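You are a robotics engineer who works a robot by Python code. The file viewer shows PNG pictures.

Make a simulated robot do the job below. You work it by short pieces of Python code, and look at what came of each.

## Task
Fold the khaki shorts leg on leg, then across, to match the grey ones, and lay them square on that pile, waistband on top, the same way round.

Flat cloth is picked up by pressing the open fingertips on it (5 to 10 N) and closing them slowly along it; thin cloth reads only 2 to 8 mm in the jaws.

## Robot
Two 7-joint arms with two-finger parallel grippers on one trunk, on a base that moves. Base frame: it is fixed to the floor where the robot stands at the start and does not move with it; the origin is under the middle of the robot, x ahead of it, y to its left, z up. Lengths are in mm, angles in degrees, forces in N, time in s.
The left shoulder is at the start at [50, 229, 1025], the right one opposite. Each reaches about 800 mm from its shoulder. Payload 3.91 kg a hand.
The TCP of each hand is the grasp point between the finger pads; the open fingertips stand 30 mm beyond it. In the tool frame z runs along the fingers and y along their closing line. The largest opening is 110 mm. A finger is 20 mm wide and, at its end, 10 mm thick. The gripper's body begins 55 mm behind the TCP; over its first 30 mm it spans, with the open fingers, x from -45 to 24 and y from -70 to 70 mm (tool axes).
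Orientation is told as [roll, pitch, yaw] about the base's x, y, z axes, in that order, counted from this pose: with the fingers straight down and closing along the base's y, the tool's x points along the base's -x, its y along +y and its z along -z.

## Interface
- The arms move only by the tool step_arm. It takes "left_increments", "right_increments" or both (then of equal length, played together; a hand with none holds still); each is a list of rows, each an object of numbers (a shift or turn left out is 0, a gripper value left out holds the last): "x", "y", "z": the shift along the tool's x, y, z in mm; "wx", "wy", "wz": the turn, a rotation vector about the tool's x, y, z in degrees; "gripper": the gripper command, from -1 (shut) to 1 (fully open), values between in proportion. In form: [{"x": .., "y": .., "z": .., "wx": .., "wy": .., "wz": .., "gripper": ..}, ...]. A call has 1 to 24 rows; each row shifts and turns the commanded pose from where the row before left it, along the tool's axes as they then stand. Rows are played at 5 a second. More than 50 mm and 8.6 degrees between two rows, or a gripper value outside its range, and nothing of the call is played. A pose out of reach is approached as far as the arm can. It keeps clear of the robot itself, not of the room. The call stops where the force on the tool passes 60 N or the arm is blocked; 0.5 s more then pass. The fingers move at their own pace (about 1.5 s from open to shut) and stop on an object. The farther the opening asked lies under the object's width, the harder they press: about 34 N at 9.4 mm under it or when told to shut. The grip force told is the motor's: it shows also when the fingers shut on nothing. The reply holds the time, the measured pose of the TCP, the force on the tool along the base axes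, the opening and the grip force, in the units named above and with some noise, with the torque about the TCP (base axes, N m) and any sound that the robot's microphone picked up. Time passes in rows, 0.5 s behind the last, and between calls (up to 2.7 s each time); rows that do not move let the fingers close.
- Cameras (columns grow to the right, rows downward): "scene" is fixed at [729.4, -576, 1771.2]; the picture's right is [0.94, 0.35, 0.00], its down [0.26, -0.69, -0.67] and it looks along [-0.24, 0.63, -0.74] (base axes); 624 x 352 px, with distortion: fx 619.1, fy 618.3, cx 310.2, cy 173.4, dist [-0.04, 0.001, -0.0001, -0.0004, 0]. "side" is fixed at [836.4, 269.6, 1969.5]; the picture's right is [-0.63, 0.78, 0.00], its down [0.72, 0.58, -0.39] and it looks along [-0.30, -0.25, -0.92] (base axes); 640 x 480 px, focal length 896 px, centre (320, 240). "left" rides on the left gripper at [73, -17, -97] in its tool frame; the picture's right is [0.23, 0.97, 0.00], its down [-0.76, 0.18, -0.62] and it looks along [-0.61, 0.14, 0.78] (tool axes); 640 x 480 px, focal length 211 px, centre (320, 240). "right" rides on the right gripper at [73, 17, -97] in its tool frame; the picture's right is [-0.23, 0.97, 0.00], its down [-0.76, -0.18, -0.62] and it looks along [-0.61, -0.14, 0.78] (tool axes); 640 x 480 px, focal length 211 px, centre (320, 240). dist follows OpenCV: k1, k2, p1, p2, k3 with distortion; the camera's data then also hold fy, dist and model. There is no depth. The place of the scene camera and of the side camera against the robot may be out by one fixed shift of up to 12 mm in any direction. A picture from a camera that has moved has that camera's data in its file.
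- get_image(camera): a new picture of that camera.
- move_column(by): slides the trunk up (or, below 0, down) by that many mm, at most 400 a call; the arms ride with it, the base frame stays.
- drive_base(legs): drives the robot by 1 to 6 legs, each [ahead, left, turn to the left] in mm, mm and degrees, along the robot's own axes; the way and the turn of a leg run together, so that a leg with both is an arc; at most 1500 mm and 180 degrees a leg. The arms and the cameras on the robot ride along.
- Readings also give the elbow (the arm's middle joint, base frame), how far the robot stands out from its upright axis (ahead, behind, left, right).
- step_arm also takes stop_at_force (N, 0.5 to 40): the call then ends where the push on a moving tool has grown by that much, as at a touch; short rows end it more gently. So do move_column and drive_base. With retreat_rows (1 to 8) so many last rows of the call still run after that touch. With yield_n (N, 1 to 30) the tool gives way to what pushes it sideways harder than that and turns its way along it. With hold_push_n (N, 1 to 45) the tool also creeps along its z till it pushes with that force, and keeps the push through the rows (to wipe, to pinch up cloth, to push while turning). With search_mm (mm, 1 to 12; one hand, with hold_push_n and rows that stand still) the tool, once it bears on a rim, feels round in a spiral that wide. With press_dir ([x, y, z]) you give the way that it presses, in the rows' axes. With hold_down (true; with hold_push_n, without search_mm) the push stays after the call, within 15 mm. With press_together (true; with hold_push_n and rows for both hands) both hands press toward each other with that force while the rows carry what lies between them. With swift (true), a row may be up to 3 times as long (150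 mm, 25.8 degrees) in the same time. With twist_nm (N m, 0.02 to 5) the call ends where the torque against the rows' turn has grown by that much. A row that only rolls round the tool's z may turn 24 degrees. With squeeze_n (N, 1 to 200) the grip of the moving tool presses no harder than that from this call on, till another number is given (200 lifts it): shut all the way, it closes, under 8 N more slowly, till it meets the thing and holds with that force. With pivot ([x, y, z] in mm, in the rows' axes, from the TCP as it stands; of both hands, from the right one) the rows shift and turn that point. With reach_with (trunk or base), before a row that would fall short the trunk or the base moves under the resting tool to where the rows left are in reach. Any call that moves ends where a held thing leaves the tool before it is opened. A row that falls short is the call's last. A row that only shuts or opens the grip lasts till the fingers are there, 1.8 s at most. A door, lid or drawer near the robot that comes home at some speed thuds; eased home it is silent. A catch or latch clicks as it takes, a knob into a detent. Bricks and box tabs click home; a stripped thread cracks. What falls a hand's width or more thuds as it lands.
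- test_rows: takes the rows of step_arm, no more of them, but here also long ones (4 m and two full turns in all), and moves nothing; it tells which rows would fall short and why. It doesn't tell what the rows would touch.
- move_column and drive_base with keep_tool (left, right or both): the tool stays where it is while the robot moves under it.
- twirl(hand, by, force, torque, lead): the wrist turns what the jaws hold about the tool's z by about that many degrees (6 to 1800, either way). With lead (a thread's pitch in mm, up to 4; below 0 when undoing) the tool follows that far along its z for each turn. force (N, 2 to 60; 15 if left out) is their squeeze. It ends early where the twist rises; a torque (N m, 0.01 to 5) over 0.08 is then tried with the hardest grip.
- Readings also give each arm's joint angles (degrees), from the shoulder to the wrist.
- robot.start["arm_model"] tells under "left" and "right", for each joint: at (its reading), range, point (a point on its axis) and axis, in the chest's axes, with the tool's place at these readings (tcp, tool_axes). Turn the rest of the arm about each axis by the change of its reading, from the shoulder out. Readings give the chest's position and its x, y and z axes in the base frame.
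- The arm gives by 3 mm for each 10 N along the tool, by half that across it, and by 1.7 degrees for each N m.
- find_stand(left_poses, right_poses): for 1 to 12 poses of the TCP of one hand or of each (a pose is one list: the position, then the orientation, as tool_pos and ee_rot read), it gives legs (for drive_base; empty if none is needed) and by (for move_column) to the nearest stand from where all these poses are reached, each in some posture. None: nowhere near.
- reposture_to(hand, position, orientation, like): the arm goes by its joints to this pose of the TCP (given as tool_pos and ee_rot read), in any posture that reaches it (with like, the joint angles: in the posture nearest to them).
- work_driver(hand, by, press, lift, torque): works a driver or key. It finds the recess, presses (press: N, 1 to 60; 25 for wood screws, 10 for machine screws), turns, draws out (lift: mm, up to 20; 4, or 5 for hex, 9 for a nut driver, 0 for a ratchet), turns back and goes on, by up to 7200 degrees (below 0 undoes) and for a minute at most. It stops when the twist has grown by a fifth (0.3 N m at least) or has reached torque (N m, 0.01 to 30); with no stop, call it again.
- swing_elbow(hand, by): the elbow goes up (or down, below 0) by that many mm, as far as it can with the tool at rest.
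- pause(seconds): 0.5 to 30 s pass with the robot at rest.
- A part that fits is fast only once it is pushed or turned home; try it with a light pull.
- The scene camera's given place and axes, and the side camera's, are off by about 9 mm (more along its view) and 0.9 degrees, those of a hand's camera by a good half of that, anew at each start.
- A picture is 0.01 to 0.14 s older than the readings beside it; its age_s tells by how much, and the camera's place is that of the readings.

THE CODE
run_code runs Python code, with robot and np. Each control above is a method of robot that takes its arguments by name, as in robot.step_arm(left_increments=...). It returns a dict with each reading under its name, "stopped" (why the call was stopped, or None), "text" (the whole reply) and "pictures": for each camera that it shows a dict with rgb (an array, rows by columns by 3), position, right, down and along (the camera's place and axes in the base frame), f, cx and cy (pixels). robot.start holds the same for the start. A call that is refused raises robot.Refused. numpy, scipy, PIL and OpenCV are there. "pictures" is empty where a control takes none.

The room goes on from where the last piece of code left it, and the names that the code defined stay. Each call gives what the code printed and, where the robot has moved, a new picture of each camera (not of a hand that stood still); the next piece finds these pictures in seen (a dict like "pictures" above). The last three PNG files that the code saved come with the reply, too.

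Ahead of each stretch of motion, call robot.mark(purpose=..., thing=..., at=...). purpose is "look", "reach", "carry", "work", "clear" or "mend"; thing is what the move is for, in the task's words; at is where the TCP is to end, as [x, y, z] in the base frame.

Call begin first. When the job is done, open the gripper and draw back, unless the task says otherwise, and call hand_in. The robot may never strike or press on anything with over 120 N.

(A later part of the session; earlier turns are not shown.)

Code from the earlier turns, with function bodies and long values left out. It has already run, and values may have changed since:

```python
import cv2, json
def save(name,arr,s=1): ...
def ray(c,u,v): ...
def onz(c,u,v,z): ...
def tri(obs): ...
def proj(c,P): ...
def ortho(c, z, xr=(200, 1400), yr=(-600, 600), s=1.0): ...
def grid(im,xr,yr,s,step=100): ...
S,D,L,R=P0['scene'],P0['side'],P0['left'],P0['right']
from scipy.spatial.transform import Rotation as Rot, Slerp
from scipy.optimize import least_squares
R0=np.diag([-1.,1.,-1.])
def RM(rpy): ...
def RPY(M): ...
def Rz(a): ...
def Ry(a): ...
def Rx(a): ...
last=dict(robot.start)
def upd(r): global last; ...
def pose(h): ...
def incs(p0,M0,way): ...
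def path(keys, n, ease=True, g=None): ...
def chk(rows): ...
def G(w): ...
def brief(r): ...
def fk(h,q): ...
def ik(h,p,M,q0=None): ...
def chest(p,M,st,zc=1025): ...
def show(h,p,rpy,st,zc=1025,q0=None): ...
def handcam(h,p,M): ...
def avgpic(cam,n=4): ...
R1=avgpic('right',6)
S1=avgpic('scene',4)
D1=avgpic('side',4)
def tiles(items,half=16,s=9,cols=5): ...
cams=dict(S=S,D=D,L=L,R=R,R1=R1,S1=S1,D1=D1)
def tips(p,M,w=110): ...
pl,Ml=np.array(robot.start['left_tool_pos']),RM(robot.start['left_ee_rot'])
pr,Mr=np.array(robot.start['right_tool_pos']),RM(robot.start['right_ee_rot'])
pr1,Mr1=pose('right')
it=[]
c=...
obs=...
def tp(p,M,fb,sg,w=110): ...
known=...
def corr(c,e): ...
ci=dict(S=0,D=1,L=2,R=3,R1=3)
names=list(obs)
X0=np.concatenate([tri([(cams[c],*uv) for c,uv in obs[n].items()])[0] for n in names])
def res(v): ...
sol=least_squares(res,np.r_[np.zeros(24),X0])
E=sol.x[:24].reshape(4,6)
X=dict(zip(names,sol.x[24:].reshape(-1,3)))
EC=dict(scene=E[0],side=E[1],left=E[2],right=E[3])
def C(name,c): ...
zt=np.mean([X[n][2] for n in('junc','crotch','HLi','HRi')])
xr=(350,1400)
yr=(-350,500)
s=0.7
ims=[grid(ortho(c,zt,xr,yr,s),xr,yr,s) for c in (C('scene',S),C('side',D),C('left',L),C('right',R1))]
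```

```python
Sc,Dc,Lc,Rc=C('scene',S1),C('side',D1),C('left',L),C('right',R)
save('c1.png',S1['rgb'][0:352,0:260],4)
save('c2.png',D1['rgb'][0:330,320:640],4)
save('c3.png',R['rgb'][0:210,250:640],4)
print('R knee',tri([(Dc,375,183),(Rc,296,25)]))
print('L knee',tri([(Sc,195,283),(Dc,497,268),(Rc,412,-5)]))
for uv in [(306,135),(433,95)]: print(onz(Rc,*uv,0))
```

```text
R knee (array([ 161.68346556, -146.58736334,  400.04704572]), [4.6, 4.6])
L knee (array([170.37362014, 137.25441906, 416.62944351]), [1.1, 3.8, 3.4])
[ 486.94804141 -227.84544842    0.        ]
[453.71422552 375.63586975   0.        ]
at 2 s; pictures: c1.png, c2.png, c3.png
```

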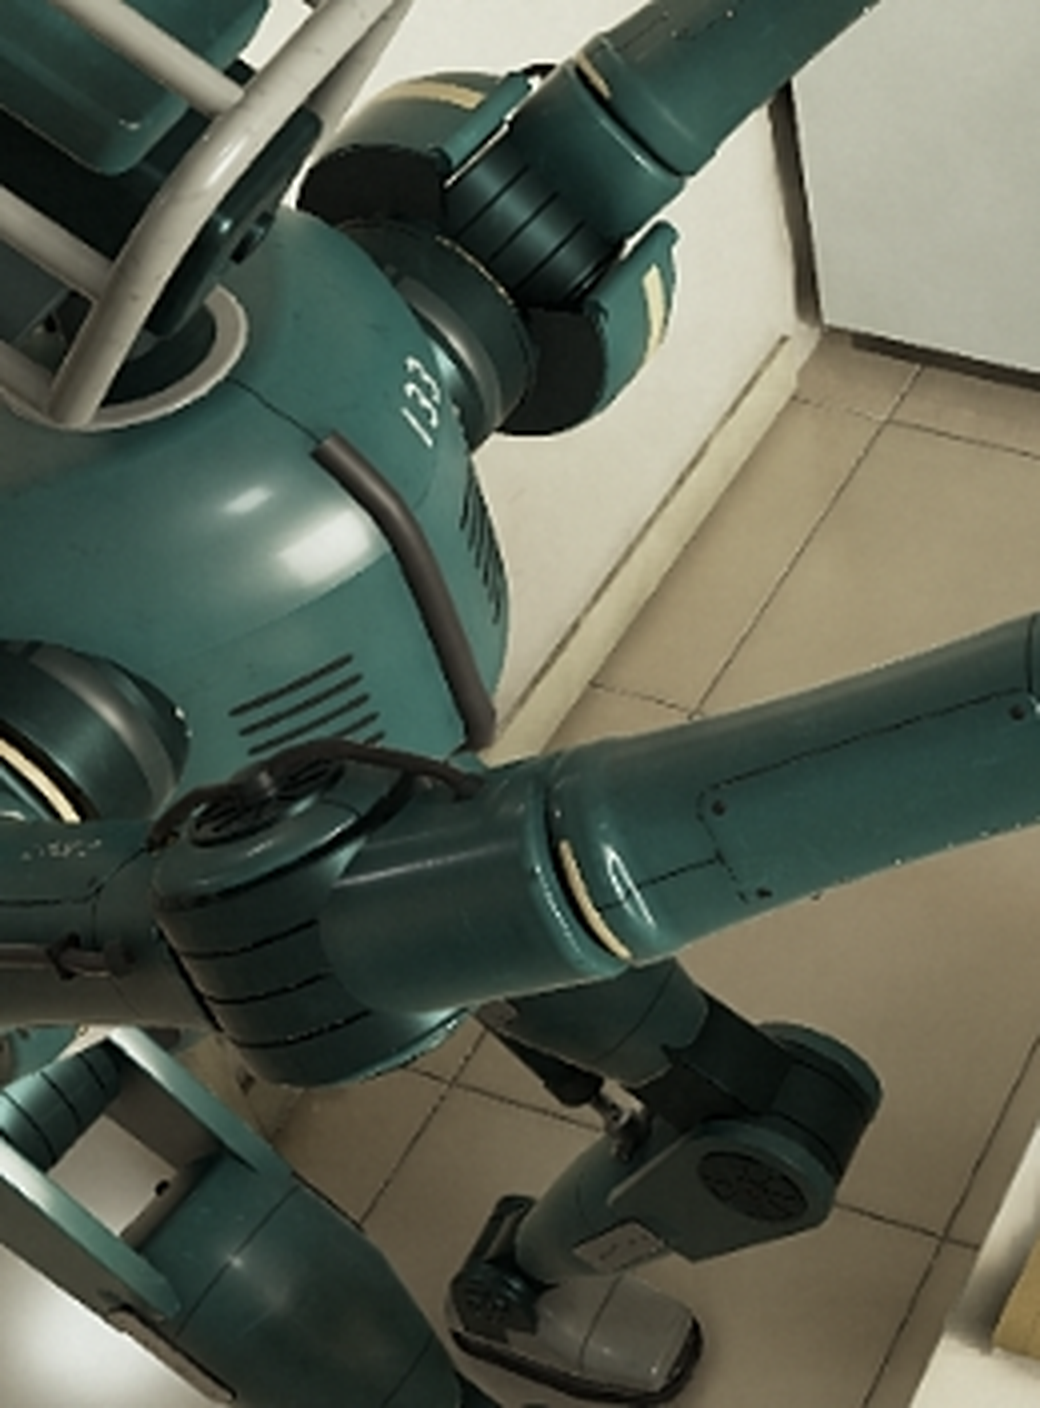

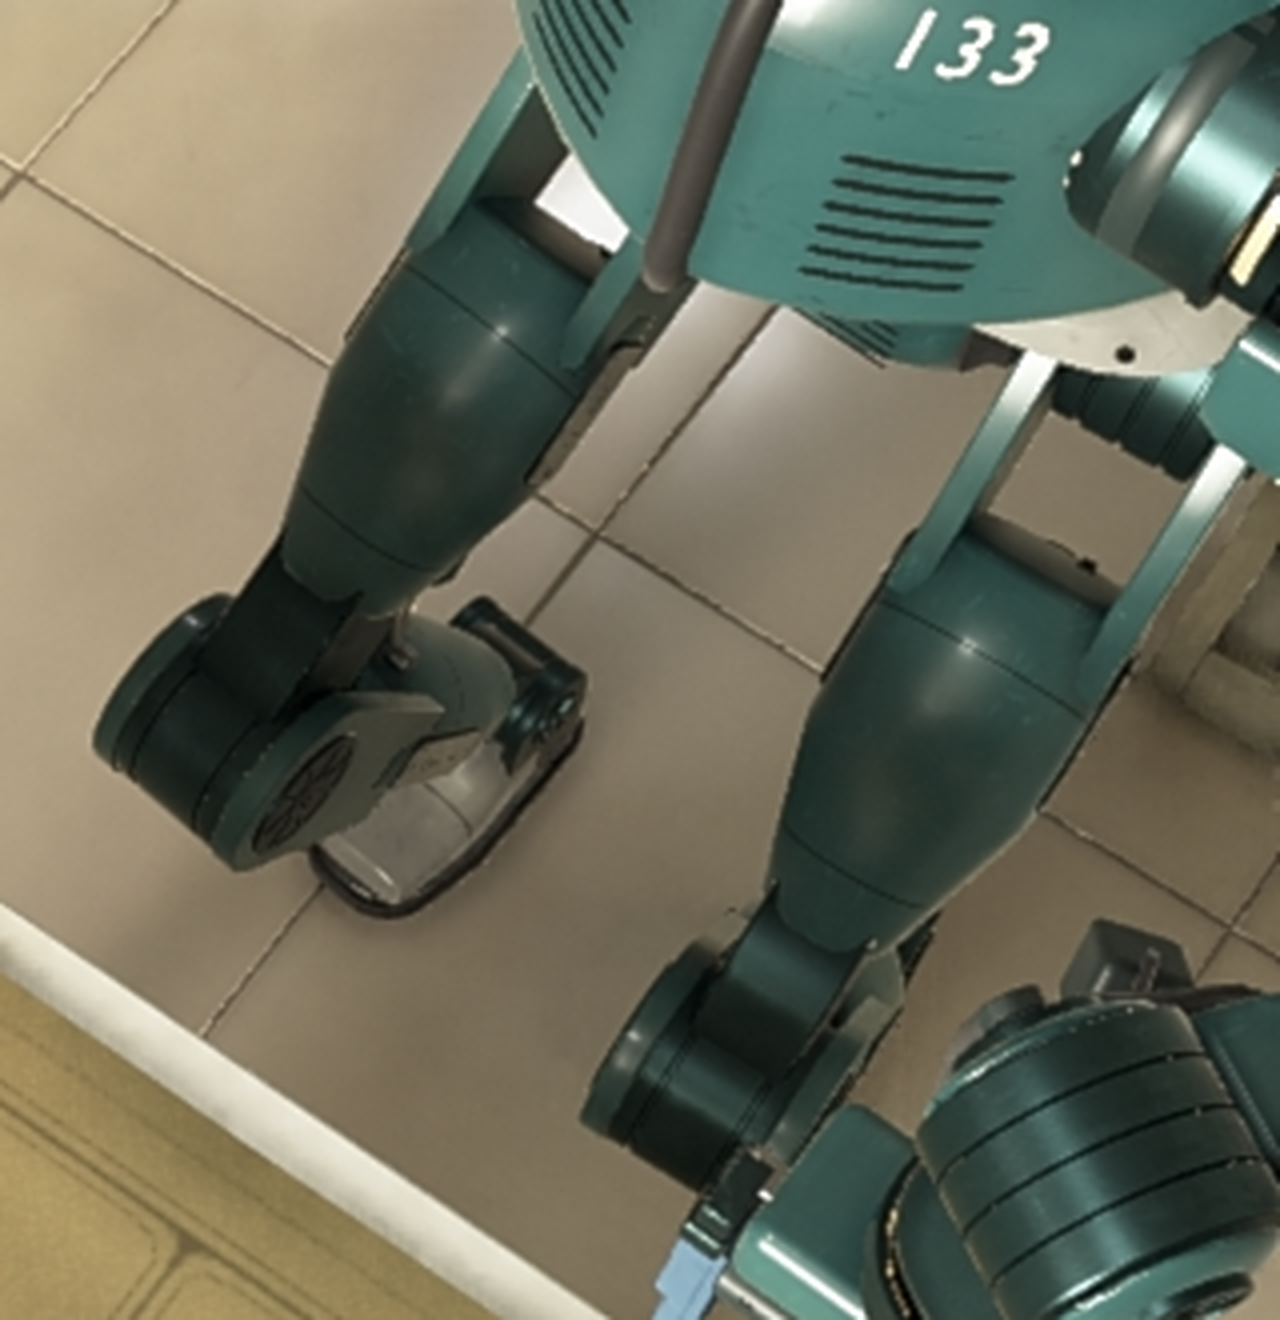

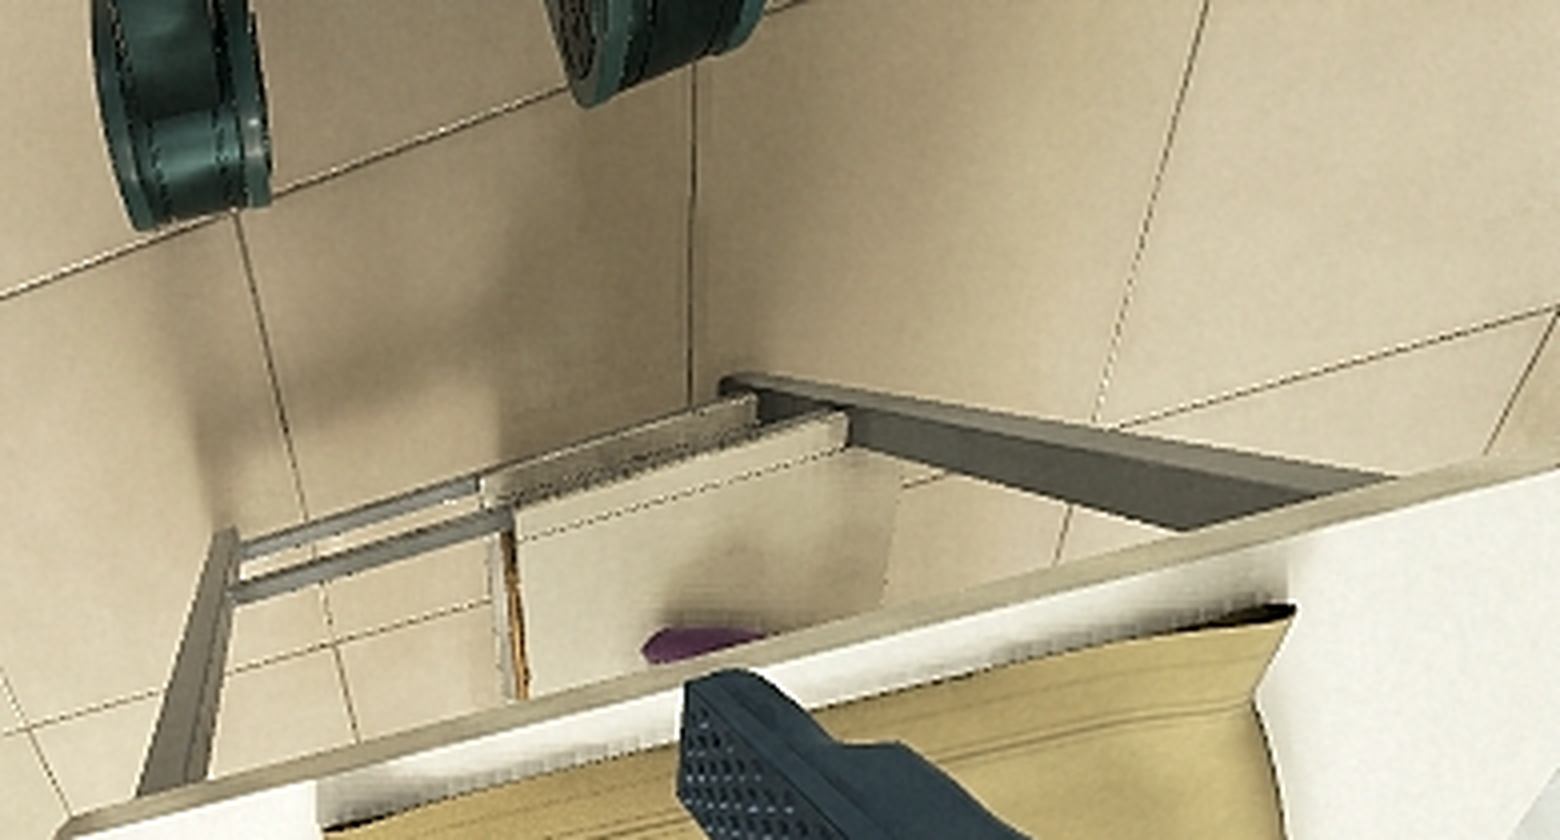

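```python
print('bar',tri([(Sc,120,184),(Dc,485,69)]))
O=np.array([456,69.4,0.]);ang=2.5;eu=Rz(ang)[:,0];ev=Rz(ang)[:,1];ZT=799.
def W(u,v,h=0): return O+u*eu+v*ev+[0,0,ZT+h]
def UV(p): d=np.array(p)-O;return np.array([d@eu,d@ev,p[2]-ZT]).round(1)
for n in X: print(n,UV(X[n]))
print('HLo',UV([920.4,408.4,802]))
def here(p,M,st):
    a,B=chest(p,M,st,0);return a,B
def ride(p,M,s0,s1):
    a,B=chest(p,M,s0,0);return Rz(s1[2])@a+[s1[0],s1[1],0],Rz(s1[2])@B
A=(195,135,28);B=(195,30,7)
MF=RM([0,-38,12]);MN=RM([0,0,9])
seqL=[(W(24,172,100),MN,A),(W(24,172,30),MN,A),(W(24,145,30),MN,A),(W(24,105,115),MN,A),(W(24,-140,42),Rz(-4)@Rx(20)@R0,B)]
seqR=[(W(445,292,100),MF,A),(W(445,292,30),MF,A),(W(445,265,30),MF,A),(W(440,185,200),MF,A),(W(445,-260,42),Rz(-7)@Rx(25)@RM([0,-38,0]),B)]
print('after ride',UV(ride(*seqL[3][:2],A,B)[0]),UV(ride(*seqR[3][:2],A,B)[0]))
rl=incs(*pose('left'),[here(*s) for s in seqL]);rr=incs(*pose('right'),[here(*s) for s in seqR])
print([here(*s)[0].round() for s in seqL],[here(*s)[0].round() for s in seqR])
print(robot.test_rows(left_increments=rl,right_increments=rr)['text'])
```

```text
bar (array([159.62013625,   2.47672541, 932.60286875]), [0.0, 0.0])
junc [42.5 -0.   3.1]
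WL [  1.2 193.8  11.6]
WL2 [ 40.1 196.9   7.1]
WR [   0.2 -198.2    6.3]
WR2 [  40.4 -197.7    6. ]
crotch [2.903e+02 2.000e-01 2.500e+00]
HLi [478.8  35.2   3. ]
HRi [478.4 -33.6   2.6]
HRo [ 481.  -312.3    7. ]
nL [288.3 285.1   0.6]
nR [ 288.4 -286.1    2.1]
HLo [478.7 318.4   3. ]
after ride [  10.8 -102.8  115. ] [ 427.8 -177.2  200. ]
[array([295., -36., 899.]), array([295., -36., 829.]), array([284., -60., 829.]), array([267., -96., 914.]), array([ 277., -134.,  841.])] [array([ 727., -108.,  899.]), array([ 727., -108.,  829.]), array([ 715., -133.,  829.]), array([ 676., -203.,  999.]), array([ 687., -287.,  841.])]
every row is in reach
at 2 s; pictures: scene, side
```

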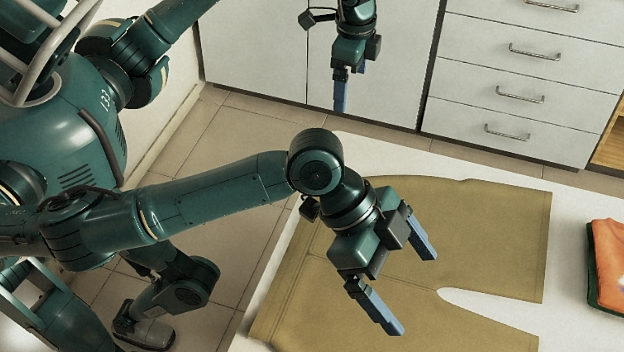

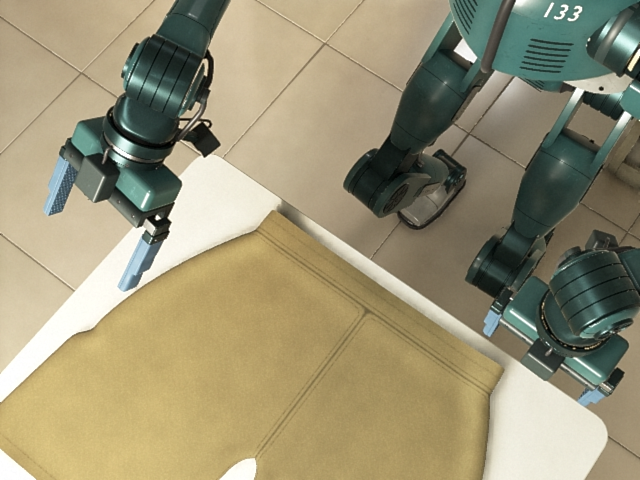

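```python
def stand():
    ax=np.array(last['chest axes']);c=last['chest position']
    return (c[0],c[1],float(np.degrees(np.arctan2(ax[0][1],ax[0][0]))))
def leg(s0,s1):
    d=(Rz(s0[2]).T@np.array([s1[0]-s0[0],s1[1]-s0[1],0]));th=s1[2]-s0[2]
    k=np.sinc(np.radians(th)/2/np.pi)
    d=Rz(-th/2)@d/k
    return [float(d[0]),float(d[1]),float(th)]
lg=leg(stand(),A);print(lg)
robot.mark(purpose='reach',thing='left leg of the khaki shorts',at=W(445,292,30).tolist())
r=upd(robot.drive_base(legs=[lg]));brief(r);print(r['chest axes'],stand())
```

```text
[224.11479619752646, 84.75303240408711, 28.0]
stopped stopped in leg 1: the robot was blocked (the scanner: something stands in the base's way); the commanded pose is now the measured one
clock 8.6
left_tool_pos [509.5, 562.3, 1068.2]
left_ee_rot [-0.4, 0.3, 23.1]
left_force [0.0, -0.1, -0.4]
left_grip_width 110.2
left_grasp_force 0.1
left_joint angles [135.2, 40.4, -119.9, 75.3, -58.1, 100.6, -150.8]
left_elbow [217.1, 578.0, 1193.1]
right_tool_pos [864.8, 246.2, 1135.0]
right_ee_rot [0.1, -39.9, 17.7]
right_force [-0.1, 0.8, 0.3]
right_grip_width 110.2
right_grasp_force 0.0
right_joint angles [119.6, 6.6, -102.9, 33.7, -86.8, 75.3, -147.9]
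right_elbow [558.1, 3.0, 1174.0]
robot x, y, heading [164.7, 103.5, 22.8]
chest position [165.9, 103.6, 1024.3]
trunk travel left (down, up) [-244.0, 259.0]
[[0.9214, 0.3887, 0.0], [-0.3887, 0.9214, 0.0], [0.0, 0.0, 1.0]] (165.9, 103.6, 22.872840369610092)
at 9 s; pictures: scene, right, left, side
```

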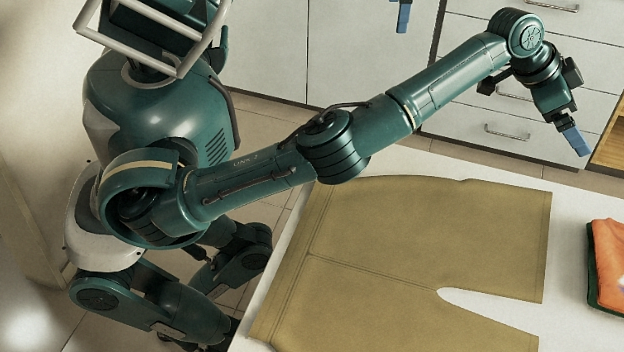

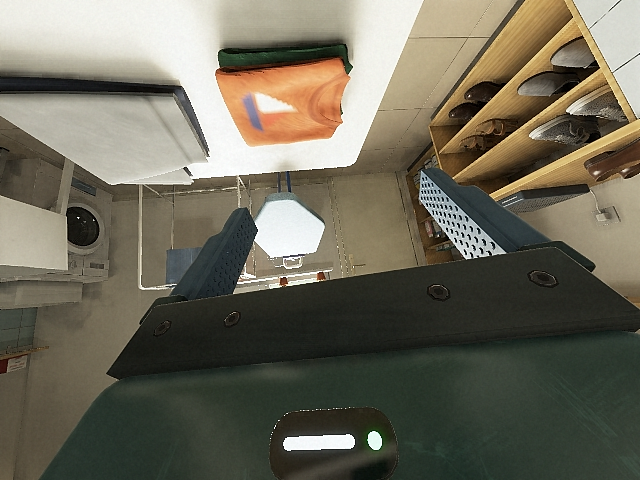

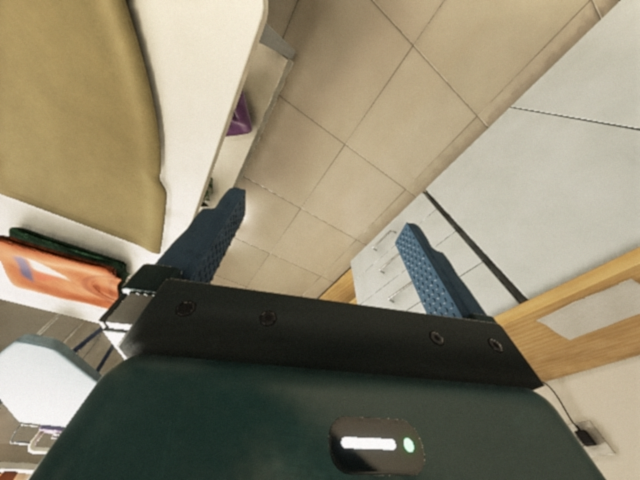

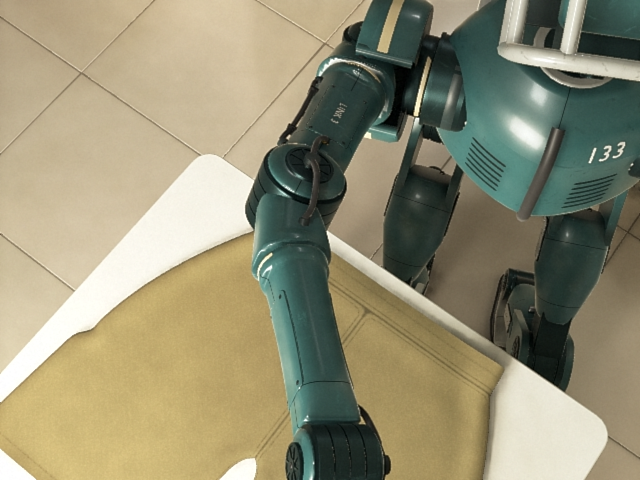

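```python
R2=seen['right'];L2=seen['left']
def here(p,M,st):
    return ride(p,M,st,stand())
A=(158,195,22.9);B=(193,98,1.2)
MF=RM([0,-40,12]);MN=RM([0,0,9])
seqL=[(W(24,172,100),MN,A),(W(24,172,30),MN,A),(W(24,145,30),MN,A),(W(24,105,115),MN,A),(W(24,-140,42),Rz(-4)@Rx(20)@R0,B)]
seqR=[(W(442,292,100),MF,A),(W(442,292,30),MF,A),(W(445,265,30),MF,A),(W(440,185,200),MF,A),(W(445,-260,42),Rz(-7)@Rx(25)@RM([0,-40,0]),B)]
print('after ride',UV(ride(*seqL[3][:2],A,B)[0]),UV(ride(*seqR[3][:2],A,B)[0]))
rl=incs(*pose('left'),[here(*s) for s in seqL]);rr=incs(*pose('right'),[here(*s) for s in seqR])
for h,sq in(('left',seqL),('right',seqR)):
    for s_ in sq: show(h,s_[0].round().tolist(),RPY(s_[1]).round().tolist(),s_[2])
print(robot.test_rows(left_increments=rl,right_increments=rr)['text'])
```

```text
after ride [  19.9 -108.   115. ] [ 436.  -187.5  200. ]
left [472.0, 242.0, 899.0] [0.0, 0.0, 9.0] (158, 195, 22.9) chest [ 308.  -79. -126.] q [ 127.   -2. -109.  104.  -55.   65. -102.] err 0.0 elbow [300. 198. 181.] reach 406.0
left [472.0, 242.0, 829.0] [0.0, 0.0, 9.0] (158, 195, 22.9) chest [ 308.  -79. -196.] q [ 117.   -4. -113.  105.  -67.   61.  -96.] err 0.0 elbow [327. 186. 134.] reach 401.0
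left [474.0, 215.0, 829.0] [0.0, 0.0, 9.0] (158, 195, 22.9) chest [ 299. -105. -196.] q [ 118.   -9. -112.  102.  -65.   60.  -95.] err 0.0 elbow [321. 160. 135.] reach 416.0
left [475.0, 175.0, 914.0] [0.0, 0.0, 9.0] (158, 195, 22.9) chest [ 284. -142. -111.] q [ 130.  -13. -106.   94.  -50.   67. -101.] err 0.0 elbow [282. 139. 186.] reach 446.0
left [486.0, -69.0, 841.0] [20.0, 0.0, -4.0] (193, 98, 1.2) chest [ 289. -173. -184.] q [ 90. -22. -90.  80. -88. 104. -83.] err 23.8 elbow [330.  94.   0.] reach 494.0
right [885.0, 380.0, 899.0] [0.0, -40.0, 12.0] (158, 195, 22.9) chest [ 742. -112. -126.] q [ 102.    2. -122.   39.  -89.   53. -126.] err 0.0 elbow [ 356. -225.   55.] reach 589.0
right [885.0, 380.0, 829.0] [0.0, -40.0, 12.0] (158, 195, 22.9) chest [ 742. -112. -196.] q [  96.    1. -125.   37.  -93.   48. -122.] err 0.0 elbow [ 360. -220.   19.] reach 591.0
right [889.0, 354.0, 829.0] [0.0, -40.0, 12.0] (158, 195, 22.9) chest [ 735. -138. -196.] q [  97.    7. -124.   45.  -96.   47. -119.] err 0.0 elbow [ 359. -250.   28.] reach 579.0
right [888.0, 273.0, 999.0] [0.0, -40.0, 12.0] (158, 195, 22.9) chest [ 703. -212.  -26.] q [ 116.   23. -117.   60.  -92.   60. -129.] err 0.0 elbow [ 318. -332.  119.] reach 548.0
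right [912.0, -171.0, 841.0] [31.0, -36.0, -27.0] (193, 98, 1.2) chest [ 713. -284. -184.] q [  94.   39. -110.   62.  -83.   31. -138.] err 0.0 elbow [ 302. -410.   13.] reach 544.0
left hand would fall short: row 5 (row 5: joint 2 at its end (1 is at the shoulder); short by 24.0 mm and 6.0 degrees; no clear posture reaches the last pose from here; it does with the base -71.0 mm ahead and -71.0 to the left; it does with the tool turned by [-14.0, -5.0, 0.0] degrees about the base axes; with reach_with the robot looks for a place from which the rows are in reach)
at 9 s; pictures: scene, side
```

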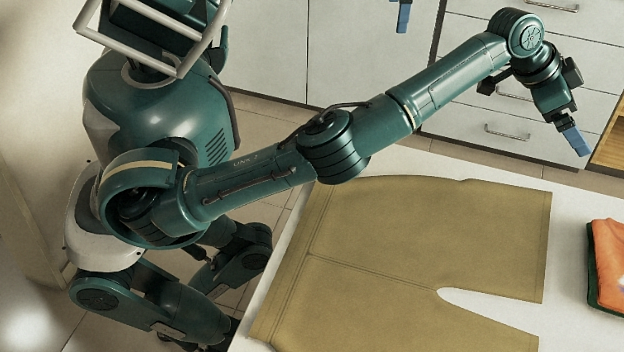

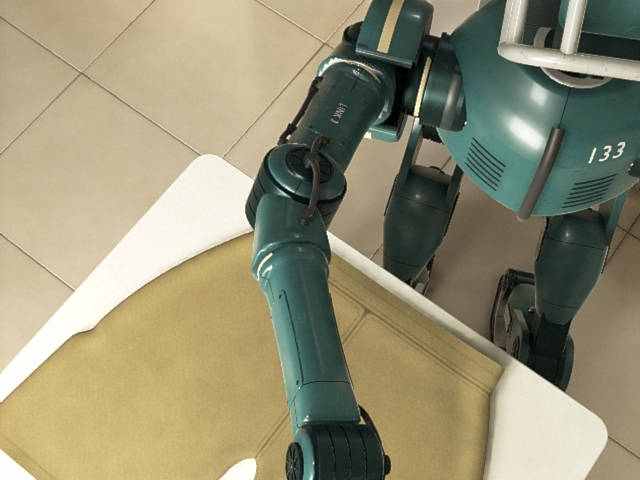

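```python
A=(157,192,22.9)
lg=leg(stand(),A);print(lg)
robot.mark(purpose='reach',thing='left leg of the khaki shorts',at=W(442,292,30).tolist())
r=upd(robot.drive_base(legs=[lg]));print(r['stopped'],stand())
if r['stopped'] is None:
    pl_,Ml_=pose('left');pr_,Mr_=pose('right')
    tl=W(24,172,85);tr=W(442,292,85)
    wl=path([(pl_,Ml_),(tl+[5,40,60],RM([0,0,11])),(tl,MN)],12,g=G(64))
    wr=path([(pr_,Mr_),(tr,MF)],12,g=G(64))
    rl,rr=incs(pl_,Ml_,wl),incs(pr_,Mr_,wr);print(chk(rl),chk(rr))
    t=robot.test_rows(left_increments=rl,right_increments=rr)['text'];print(t)
    if 'short' not in t:
        r=upd(robot.step_arm(left_increments=rl,right_increments=rr));brief(r)
        print(UV(pose('left')[0]),UV(pose('right')[0]))
```

```text
[26.17988518182869, 84.90220114741962, 0.027159630389906653]
None (157.0, 191.6, 22.872840369610092)
(np.float64(52.453318699463814), np.float64(1.37297612179225)) (np.float64(24.318664107128395), np.float64(0.5559776576185683))
every row is in reach
Traceback (most recent call last):
  File "code17", line 14, in <module>
    r=upd(robot.step_arm(left_increments=rl,right_increments=rr));brief(r)
          ~~~~~~~~~~~~~~^^^^^^^^^^^^^^^^^^^^^^^^^^^^^^^^^^^^^^^^
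Refused: row 2 steps farther than a row can; nothing moved
at 10 s; pictures: scene, right, left, side
```

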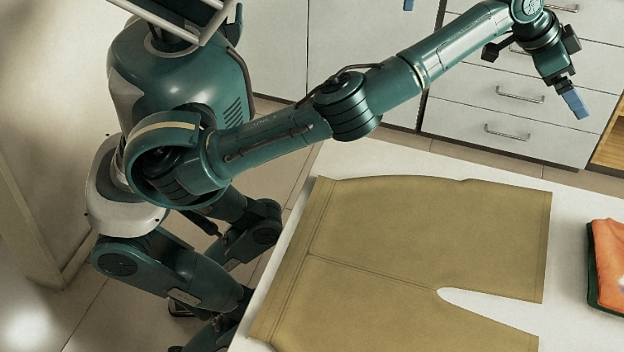

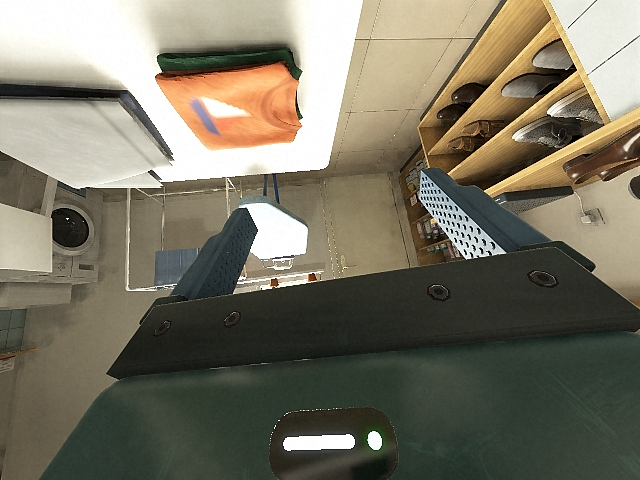

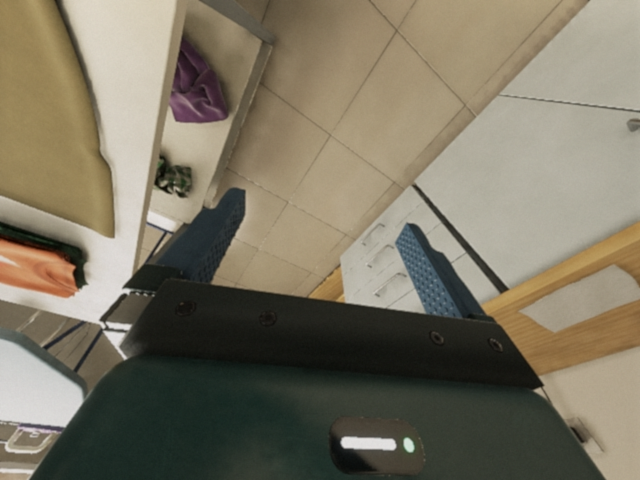

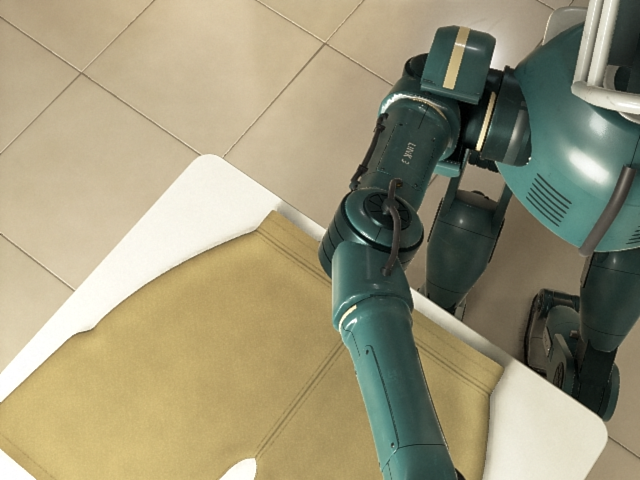

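```python
R3=seen['right'];L3=seen['left']
def go(left=None,right=None,test=True,**kw):
    a={}
    if left is not None: a['left_increments']=incs(*pose('left'),left)
    if right is not None: a['right_increments']=incs(*pose('right'),right)
    for v in a.values():
        c=chk(v); assert c[0]<=50 and c[1]<=8.6,c
    if test:
        t=robot.test_rows(**a)['text']
        assert 'short' not in t,t
    r=upd(robot.step_arm(**a,**kw));return r
def st(r=None):
    print('stopped',last['stopped'],'t',last['clock'])
    for h in('left','right'):
        print(h,last[h+'_tool_pos'],'uvh',UV(last[h+'_tool_pos']),last[h+'_ee_rot'],'F',last[h+'_force'],'w',last[h+'_grip_width'],'g',last[h+'_grasp_force'],'q',last[h+'_joint angles'])
wl=path([(pl_,Ml_),(tl+[5,40,60],RM([0,0,11])),(tl,MN)],14,g=G(64))
wr=path([(pr_,Mr_),(tr,MF)],14,g=G(64))
r=go(wl,wr);st()
```

```text
stopped None t 13.5
left [471.5, 242.9, 884.0] uvh [ 23.1 172.7  85. ] [-0.2, 0.0, 8.9] F [0.1, -0.2, 0.2] w 63.9 g 0.0 q [127.4, -2.9, -112.2, 105.1, -55.3, 61.5, -102.6]
right [884.8, 380.8, 884.5] uvh [442.  292.4  85.5] [0.2, -39.9, 12.0] F [-0.1, 0.7, 0.4] w 64.3 g 0.0 q [97.5, 2.7, -112.5, 36.7, -98.9, 55.5, -126.4]
at 13 s; pictures: scene, right, left, side
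```

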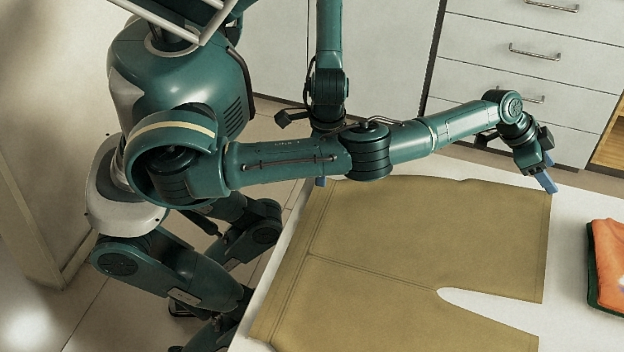

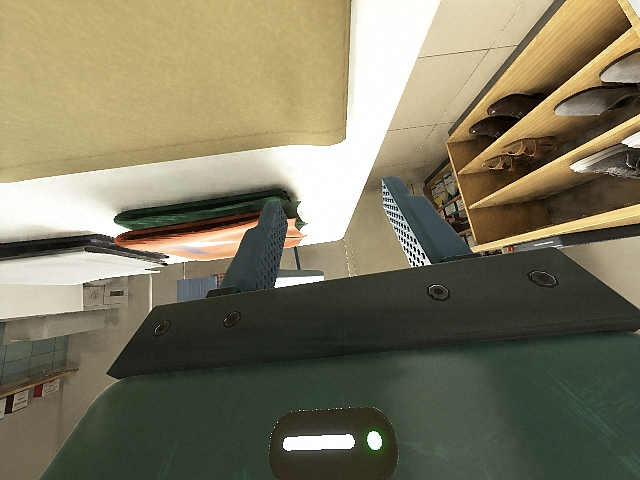

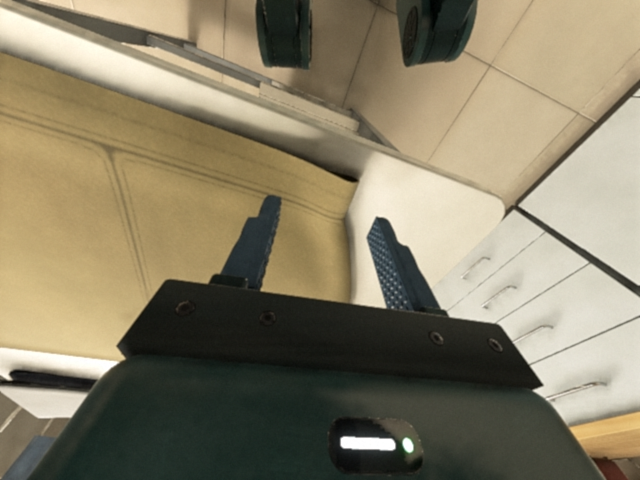

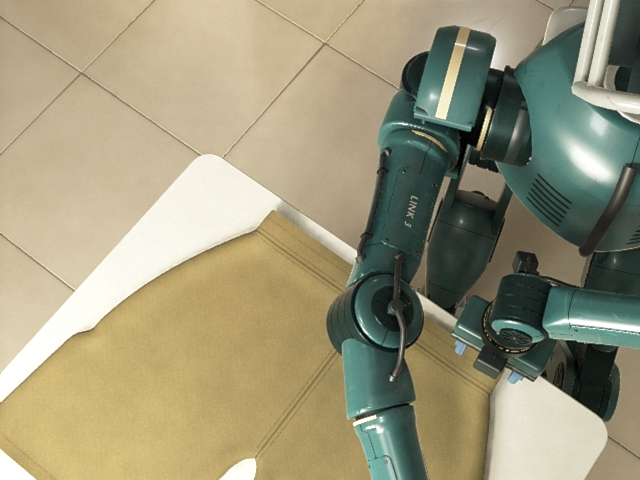

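```python
R4=C('right',seen['right']);L4=C('left',seen['left'])
def draw(c,pts,s=2,col=(255,0,0)):
    im=cv2.resize(c['rgb'],None,fx=s,fy=s,interpolation=cv2.INTER_CUBIC)
    for P in pts:
        uv=(proj(c,P)[0]+.5)*s
        cv2.polylines(im,[uv.round().astype(np.int32)],True,col,1)
    return im
def foot(p,M,w):
    return [np.array([p+M@np.array([x,sg*(w/2+y),30]) for x,y in[(10,0),(10,10),(-10,10),(-10,0)]]) for sg in(-1,1)]
save('c1.png',draw(R4,foot(W(442,292,30),MF,64)+foot(*pose('right'),64),3)[0:800,500:1500])
save('c2.png',draw(L4,foot(W(24,172,30),MN,64)+foot(*pose('left'),64),3)[300:1000,500:1500])
for z in(799,802,806): print(z,'HLo',UV(onz(R4,345,143,z)),UV(onz(R4,348,80,z)),UV(onz(R4,200,153,z)))
print('WL',UV(onz(L4,358,181,810)),UV(onz(L4,345,218,806)),'junc',UV(onz(L4,110,150,802)))
print(tri([(L4,110,150),(Lc,175.5,103.5),(C('side',D),367,311.3)]), tri([(R4,345,143),(C('scene',S),552,191.7),(C('left',L3),113,237),(C('left',L2),160,252)]))
```

```text
799 HLo [488.5 318.1   0. ] [431.8 313.9   0. ] [476.9 202.    0. ]
802 HLo [484.4 317.2   3. ] [429.2 313.    3. ] [473.1 204.1   3. ]
806 HLo [478.8 315.9   7. ] [425.6 311.9   7. ] [467.9 206.9   7. ]
WL [  5.5 195.3  11. ] [ 44.4 201.    7. ] junc [50.   1.2  3. ]
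(array([500.25309117,  73.83269309, 806.2441655 ]), [3.9, 3.3, 1.6]) (array([918.75407248, 405.05041825, 804.30605895]), [2.6, 1.2, 1.0, 3.2])
at 13 s; pictures: c1.png, c2.png
```

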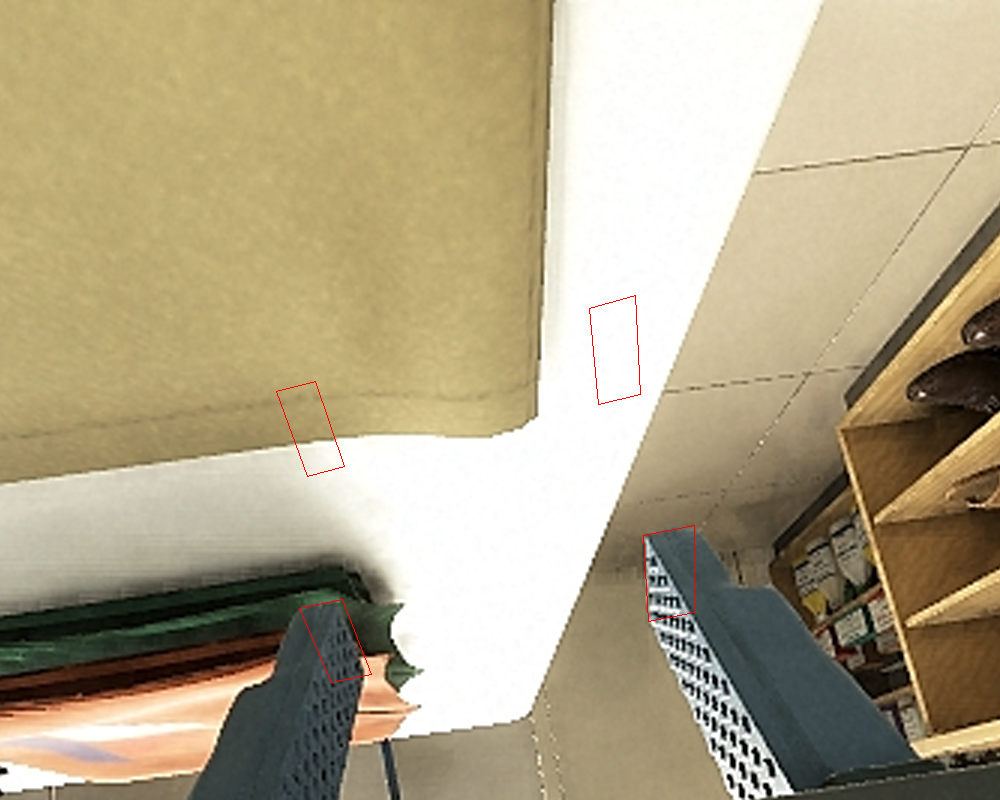

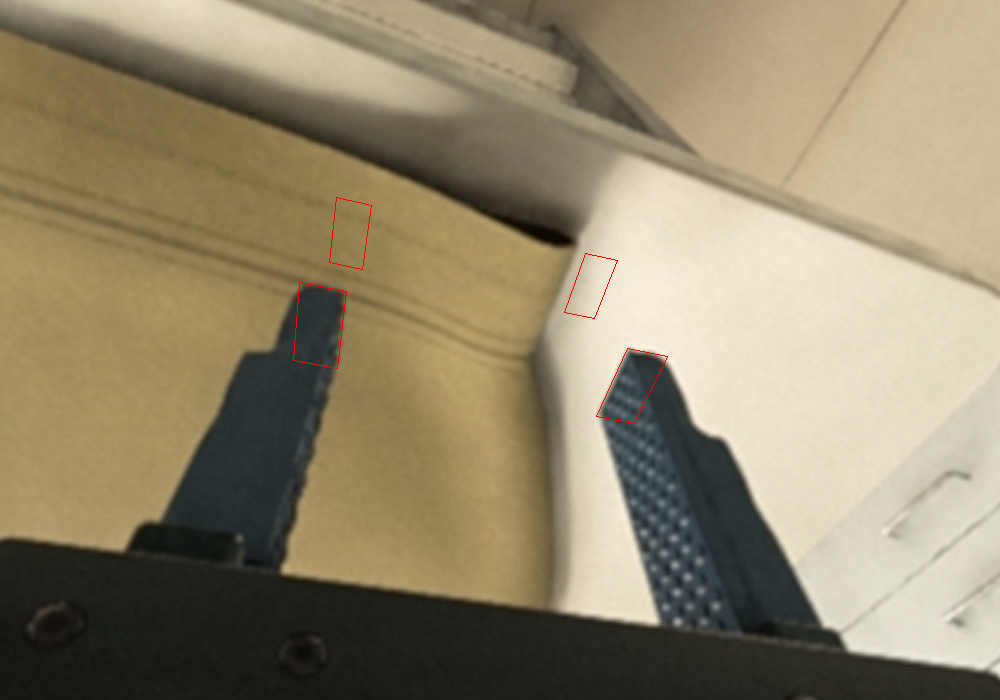

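```python
MF1=Rz(11)@Rx(-2.5)@Ry(-40)@R0;MN1=Rz(9)@Rx(-2.5)@R0
robot.mark(purpose='reach',thing='left leg of the khaki shorts',at=W(432,289,30).tolist())
wl=[(W(26,174.5,62),MN1),(W(27,175,46),MN1),(W(27,175,38),MN1),(W(27,175,33),MN1),(W(27,175,29),MN1),(W(27,175,26),MN1)]
wr=[(W(434,290,62),MF1),(W(432,289,46),MF1),(W(432,289,38),MF1),(W(432,289,33),MF1),(W(432,289,29),MF1),(W(432,289,26),MF1)]
r=go(wl,wr,stop_at_force=5);st()
```

```text
stopped stopped in row 6 (left hand): the force on the tool changed by as much as was asked; the commanded pose now lies on the row's line, as far along as the tool got t 16.6
left [476.1, 245.3, 832.8] uvh [ 27.8 174.9  33.8] [-2.3, 0.0, 8.9] F [0.1, 0.2, 1.6] w 63.9 g 0.1 q [122.8, -4.5, -117.6, 106.1, -60.5, 53.7, -101.0]
right [874.5, 376.8, 831.2] uvh [431.5 288.9  32.2] [-3.4, -40.1, 13.3] F [-0.1, 0.6, 0.4] w 64.3 g 0.1 q [94.2, 2.6, -116.4, 40.2, -103.6, 53.9, -119.2]
at 17 s; pictures: scene, right, left, side
```

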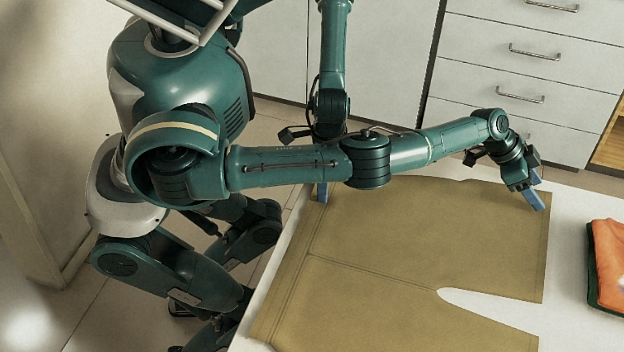

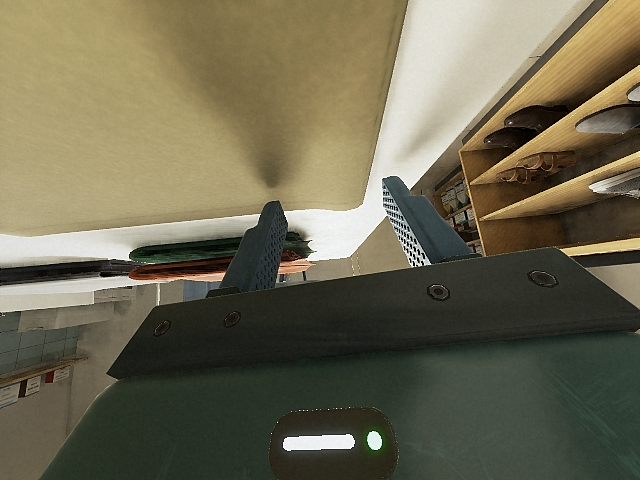

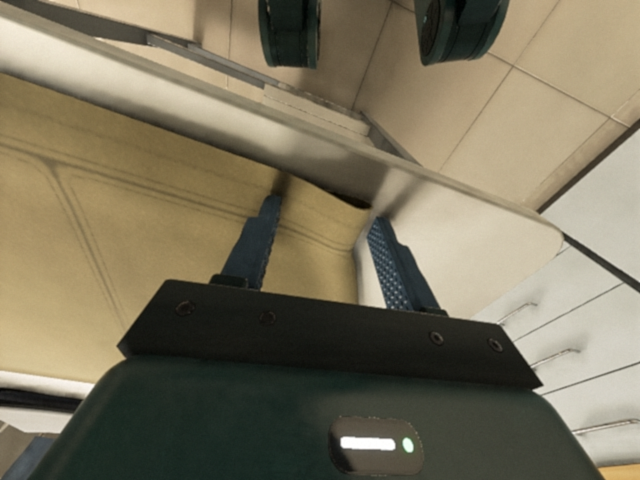

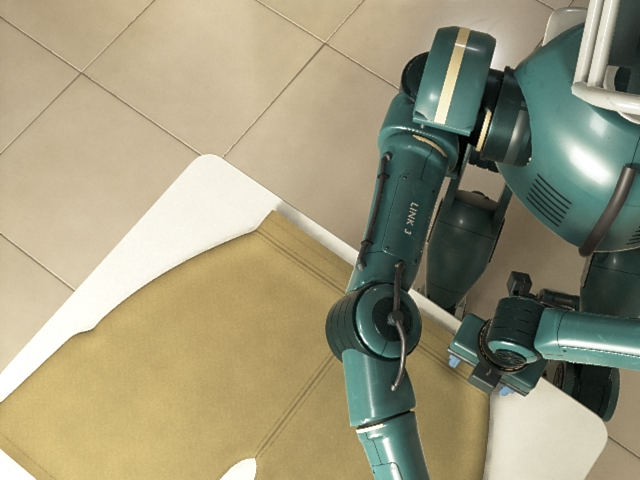

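```python
def pinch_rows(h,w0,inner=-1,still=4,step=4.5,wend=7):
    p,M=pose(h);d=M[:,1].copy();d[2]=0;d/=np.linalg.norm(d)
    way=[(p,M,None)]*still
    w=w0
    while w>wend+1:
        w=max(w-step,wend)
        way.append((p+inner*d*(w0-w)/2,M,G(w)))
    way+=[(way[-1][0],M,-1)]*2
    return way
way=pinch_rows('left',64,still=4);print(len(way))
robot.mark(purpose='work',thing='pinch the waist corner of the khaki shorts',at=way[-1][0].tolist())
r=go(left=way,test=False,hold_push_n=7);st();print(r['text'][-400:])
```

```text
19
stopped None t 25.4
left [480.2, 218.0, 833.2] uvh [ 30.7 147.4  34.2] [-2.2, 0.0, 9.2] F [0.3, 0.7, 7.2] w 7.8 g 7.7 q [121.9, -8.8, -115.7, 101.9, -59.6, 55.2, -99.6]
right [874.5, 376.8, 831.6] uvh [431.5 288.9  32.6] [-3.4, -40.1, 13.3] F [0.1, 0.5, 0.2] w 64.3 g 0.0 q [94.2, 2.6, -116.4, 40.1, -103.6, 53.9, -119.2]
0.1, -103.6, 53.9, -119.2]
right_elbow: [576.8, 124.1, 1037.9]
left joints allow a turn about the tool's z of: [80.0, -100.0]
trunk travel left (down, up): [-244.0, 259.0]
robot x, y, heading: [157.4, 191.9, 23.1]
stands out: [770.0, 300.0, 300.0, 300.0]
chest position: [157.0, 191.8, 1023.9]
chest axes: [[0.9214, 0.3887, 0.0003], [-0.3887, 0.9214, -0.0002], [-0.0004, 0.0001, 1.0]]
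stops so far: 1
at 25 s; pictures: scene, left, side
```

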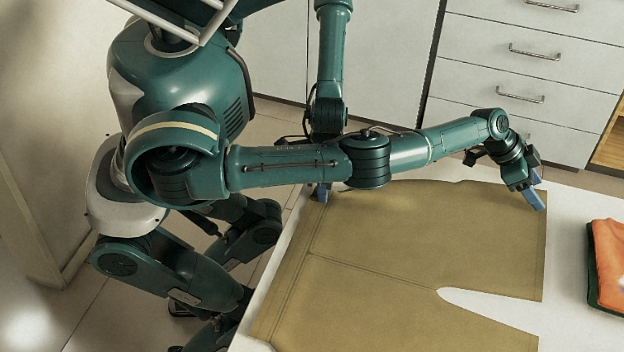

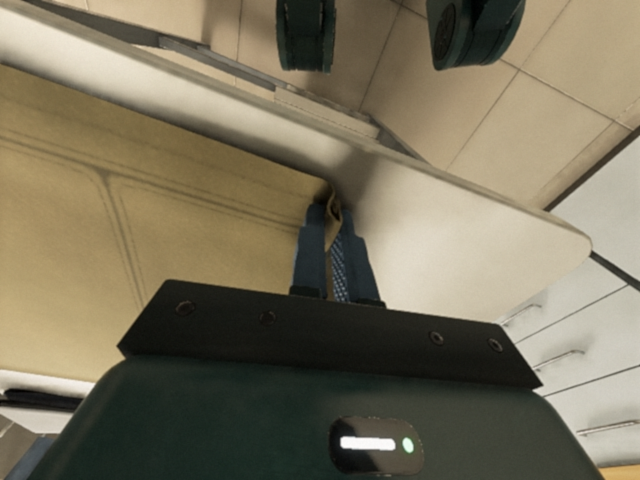

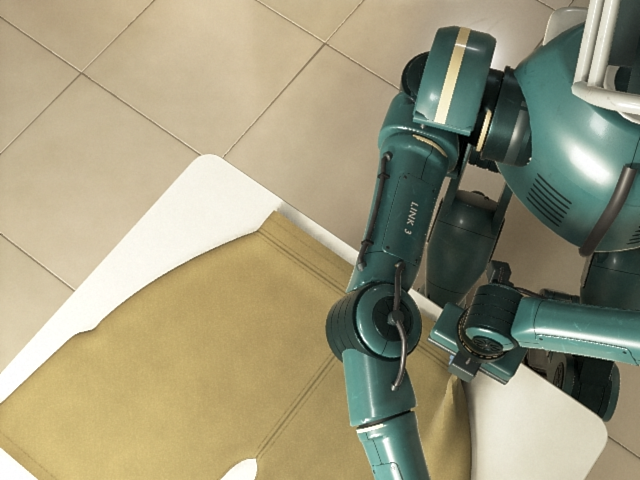

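```python
r=robot.get_image(camera='right');upd(r);R5=C('right',r['pictures']['right']);st()
save('c1.png',seen['left']['rgb'][150:310,260:420],6)
save('c2.png',draw(R5,foot(*pose('right'),64),3)[200:900,600:1400])
```

```text
stopped None t 25.4
left [480.2, 218.0, 833.2] uvh [ 30.7 147.4  34.2] [-2.2, 0.0, 9.2] F [0.3, 0.7, 7.2] w 7.8 g 7.7 q [121.9, -8.8, -115.7, 101.9, -59.6, 55.2, -99.6]
right [874.5, 376.8, 831.6] uvh [431.5 288.9  32.6] [-3.4, -40.1, 13.3] F [0.1, 0.5, 0.2] w 64.3 g 0.0 q [94.2, 2.6, -116.4, 40.1, -103.6, 53.9, -119.2]
at 28 s; pictures: c1.png, c2.png
```

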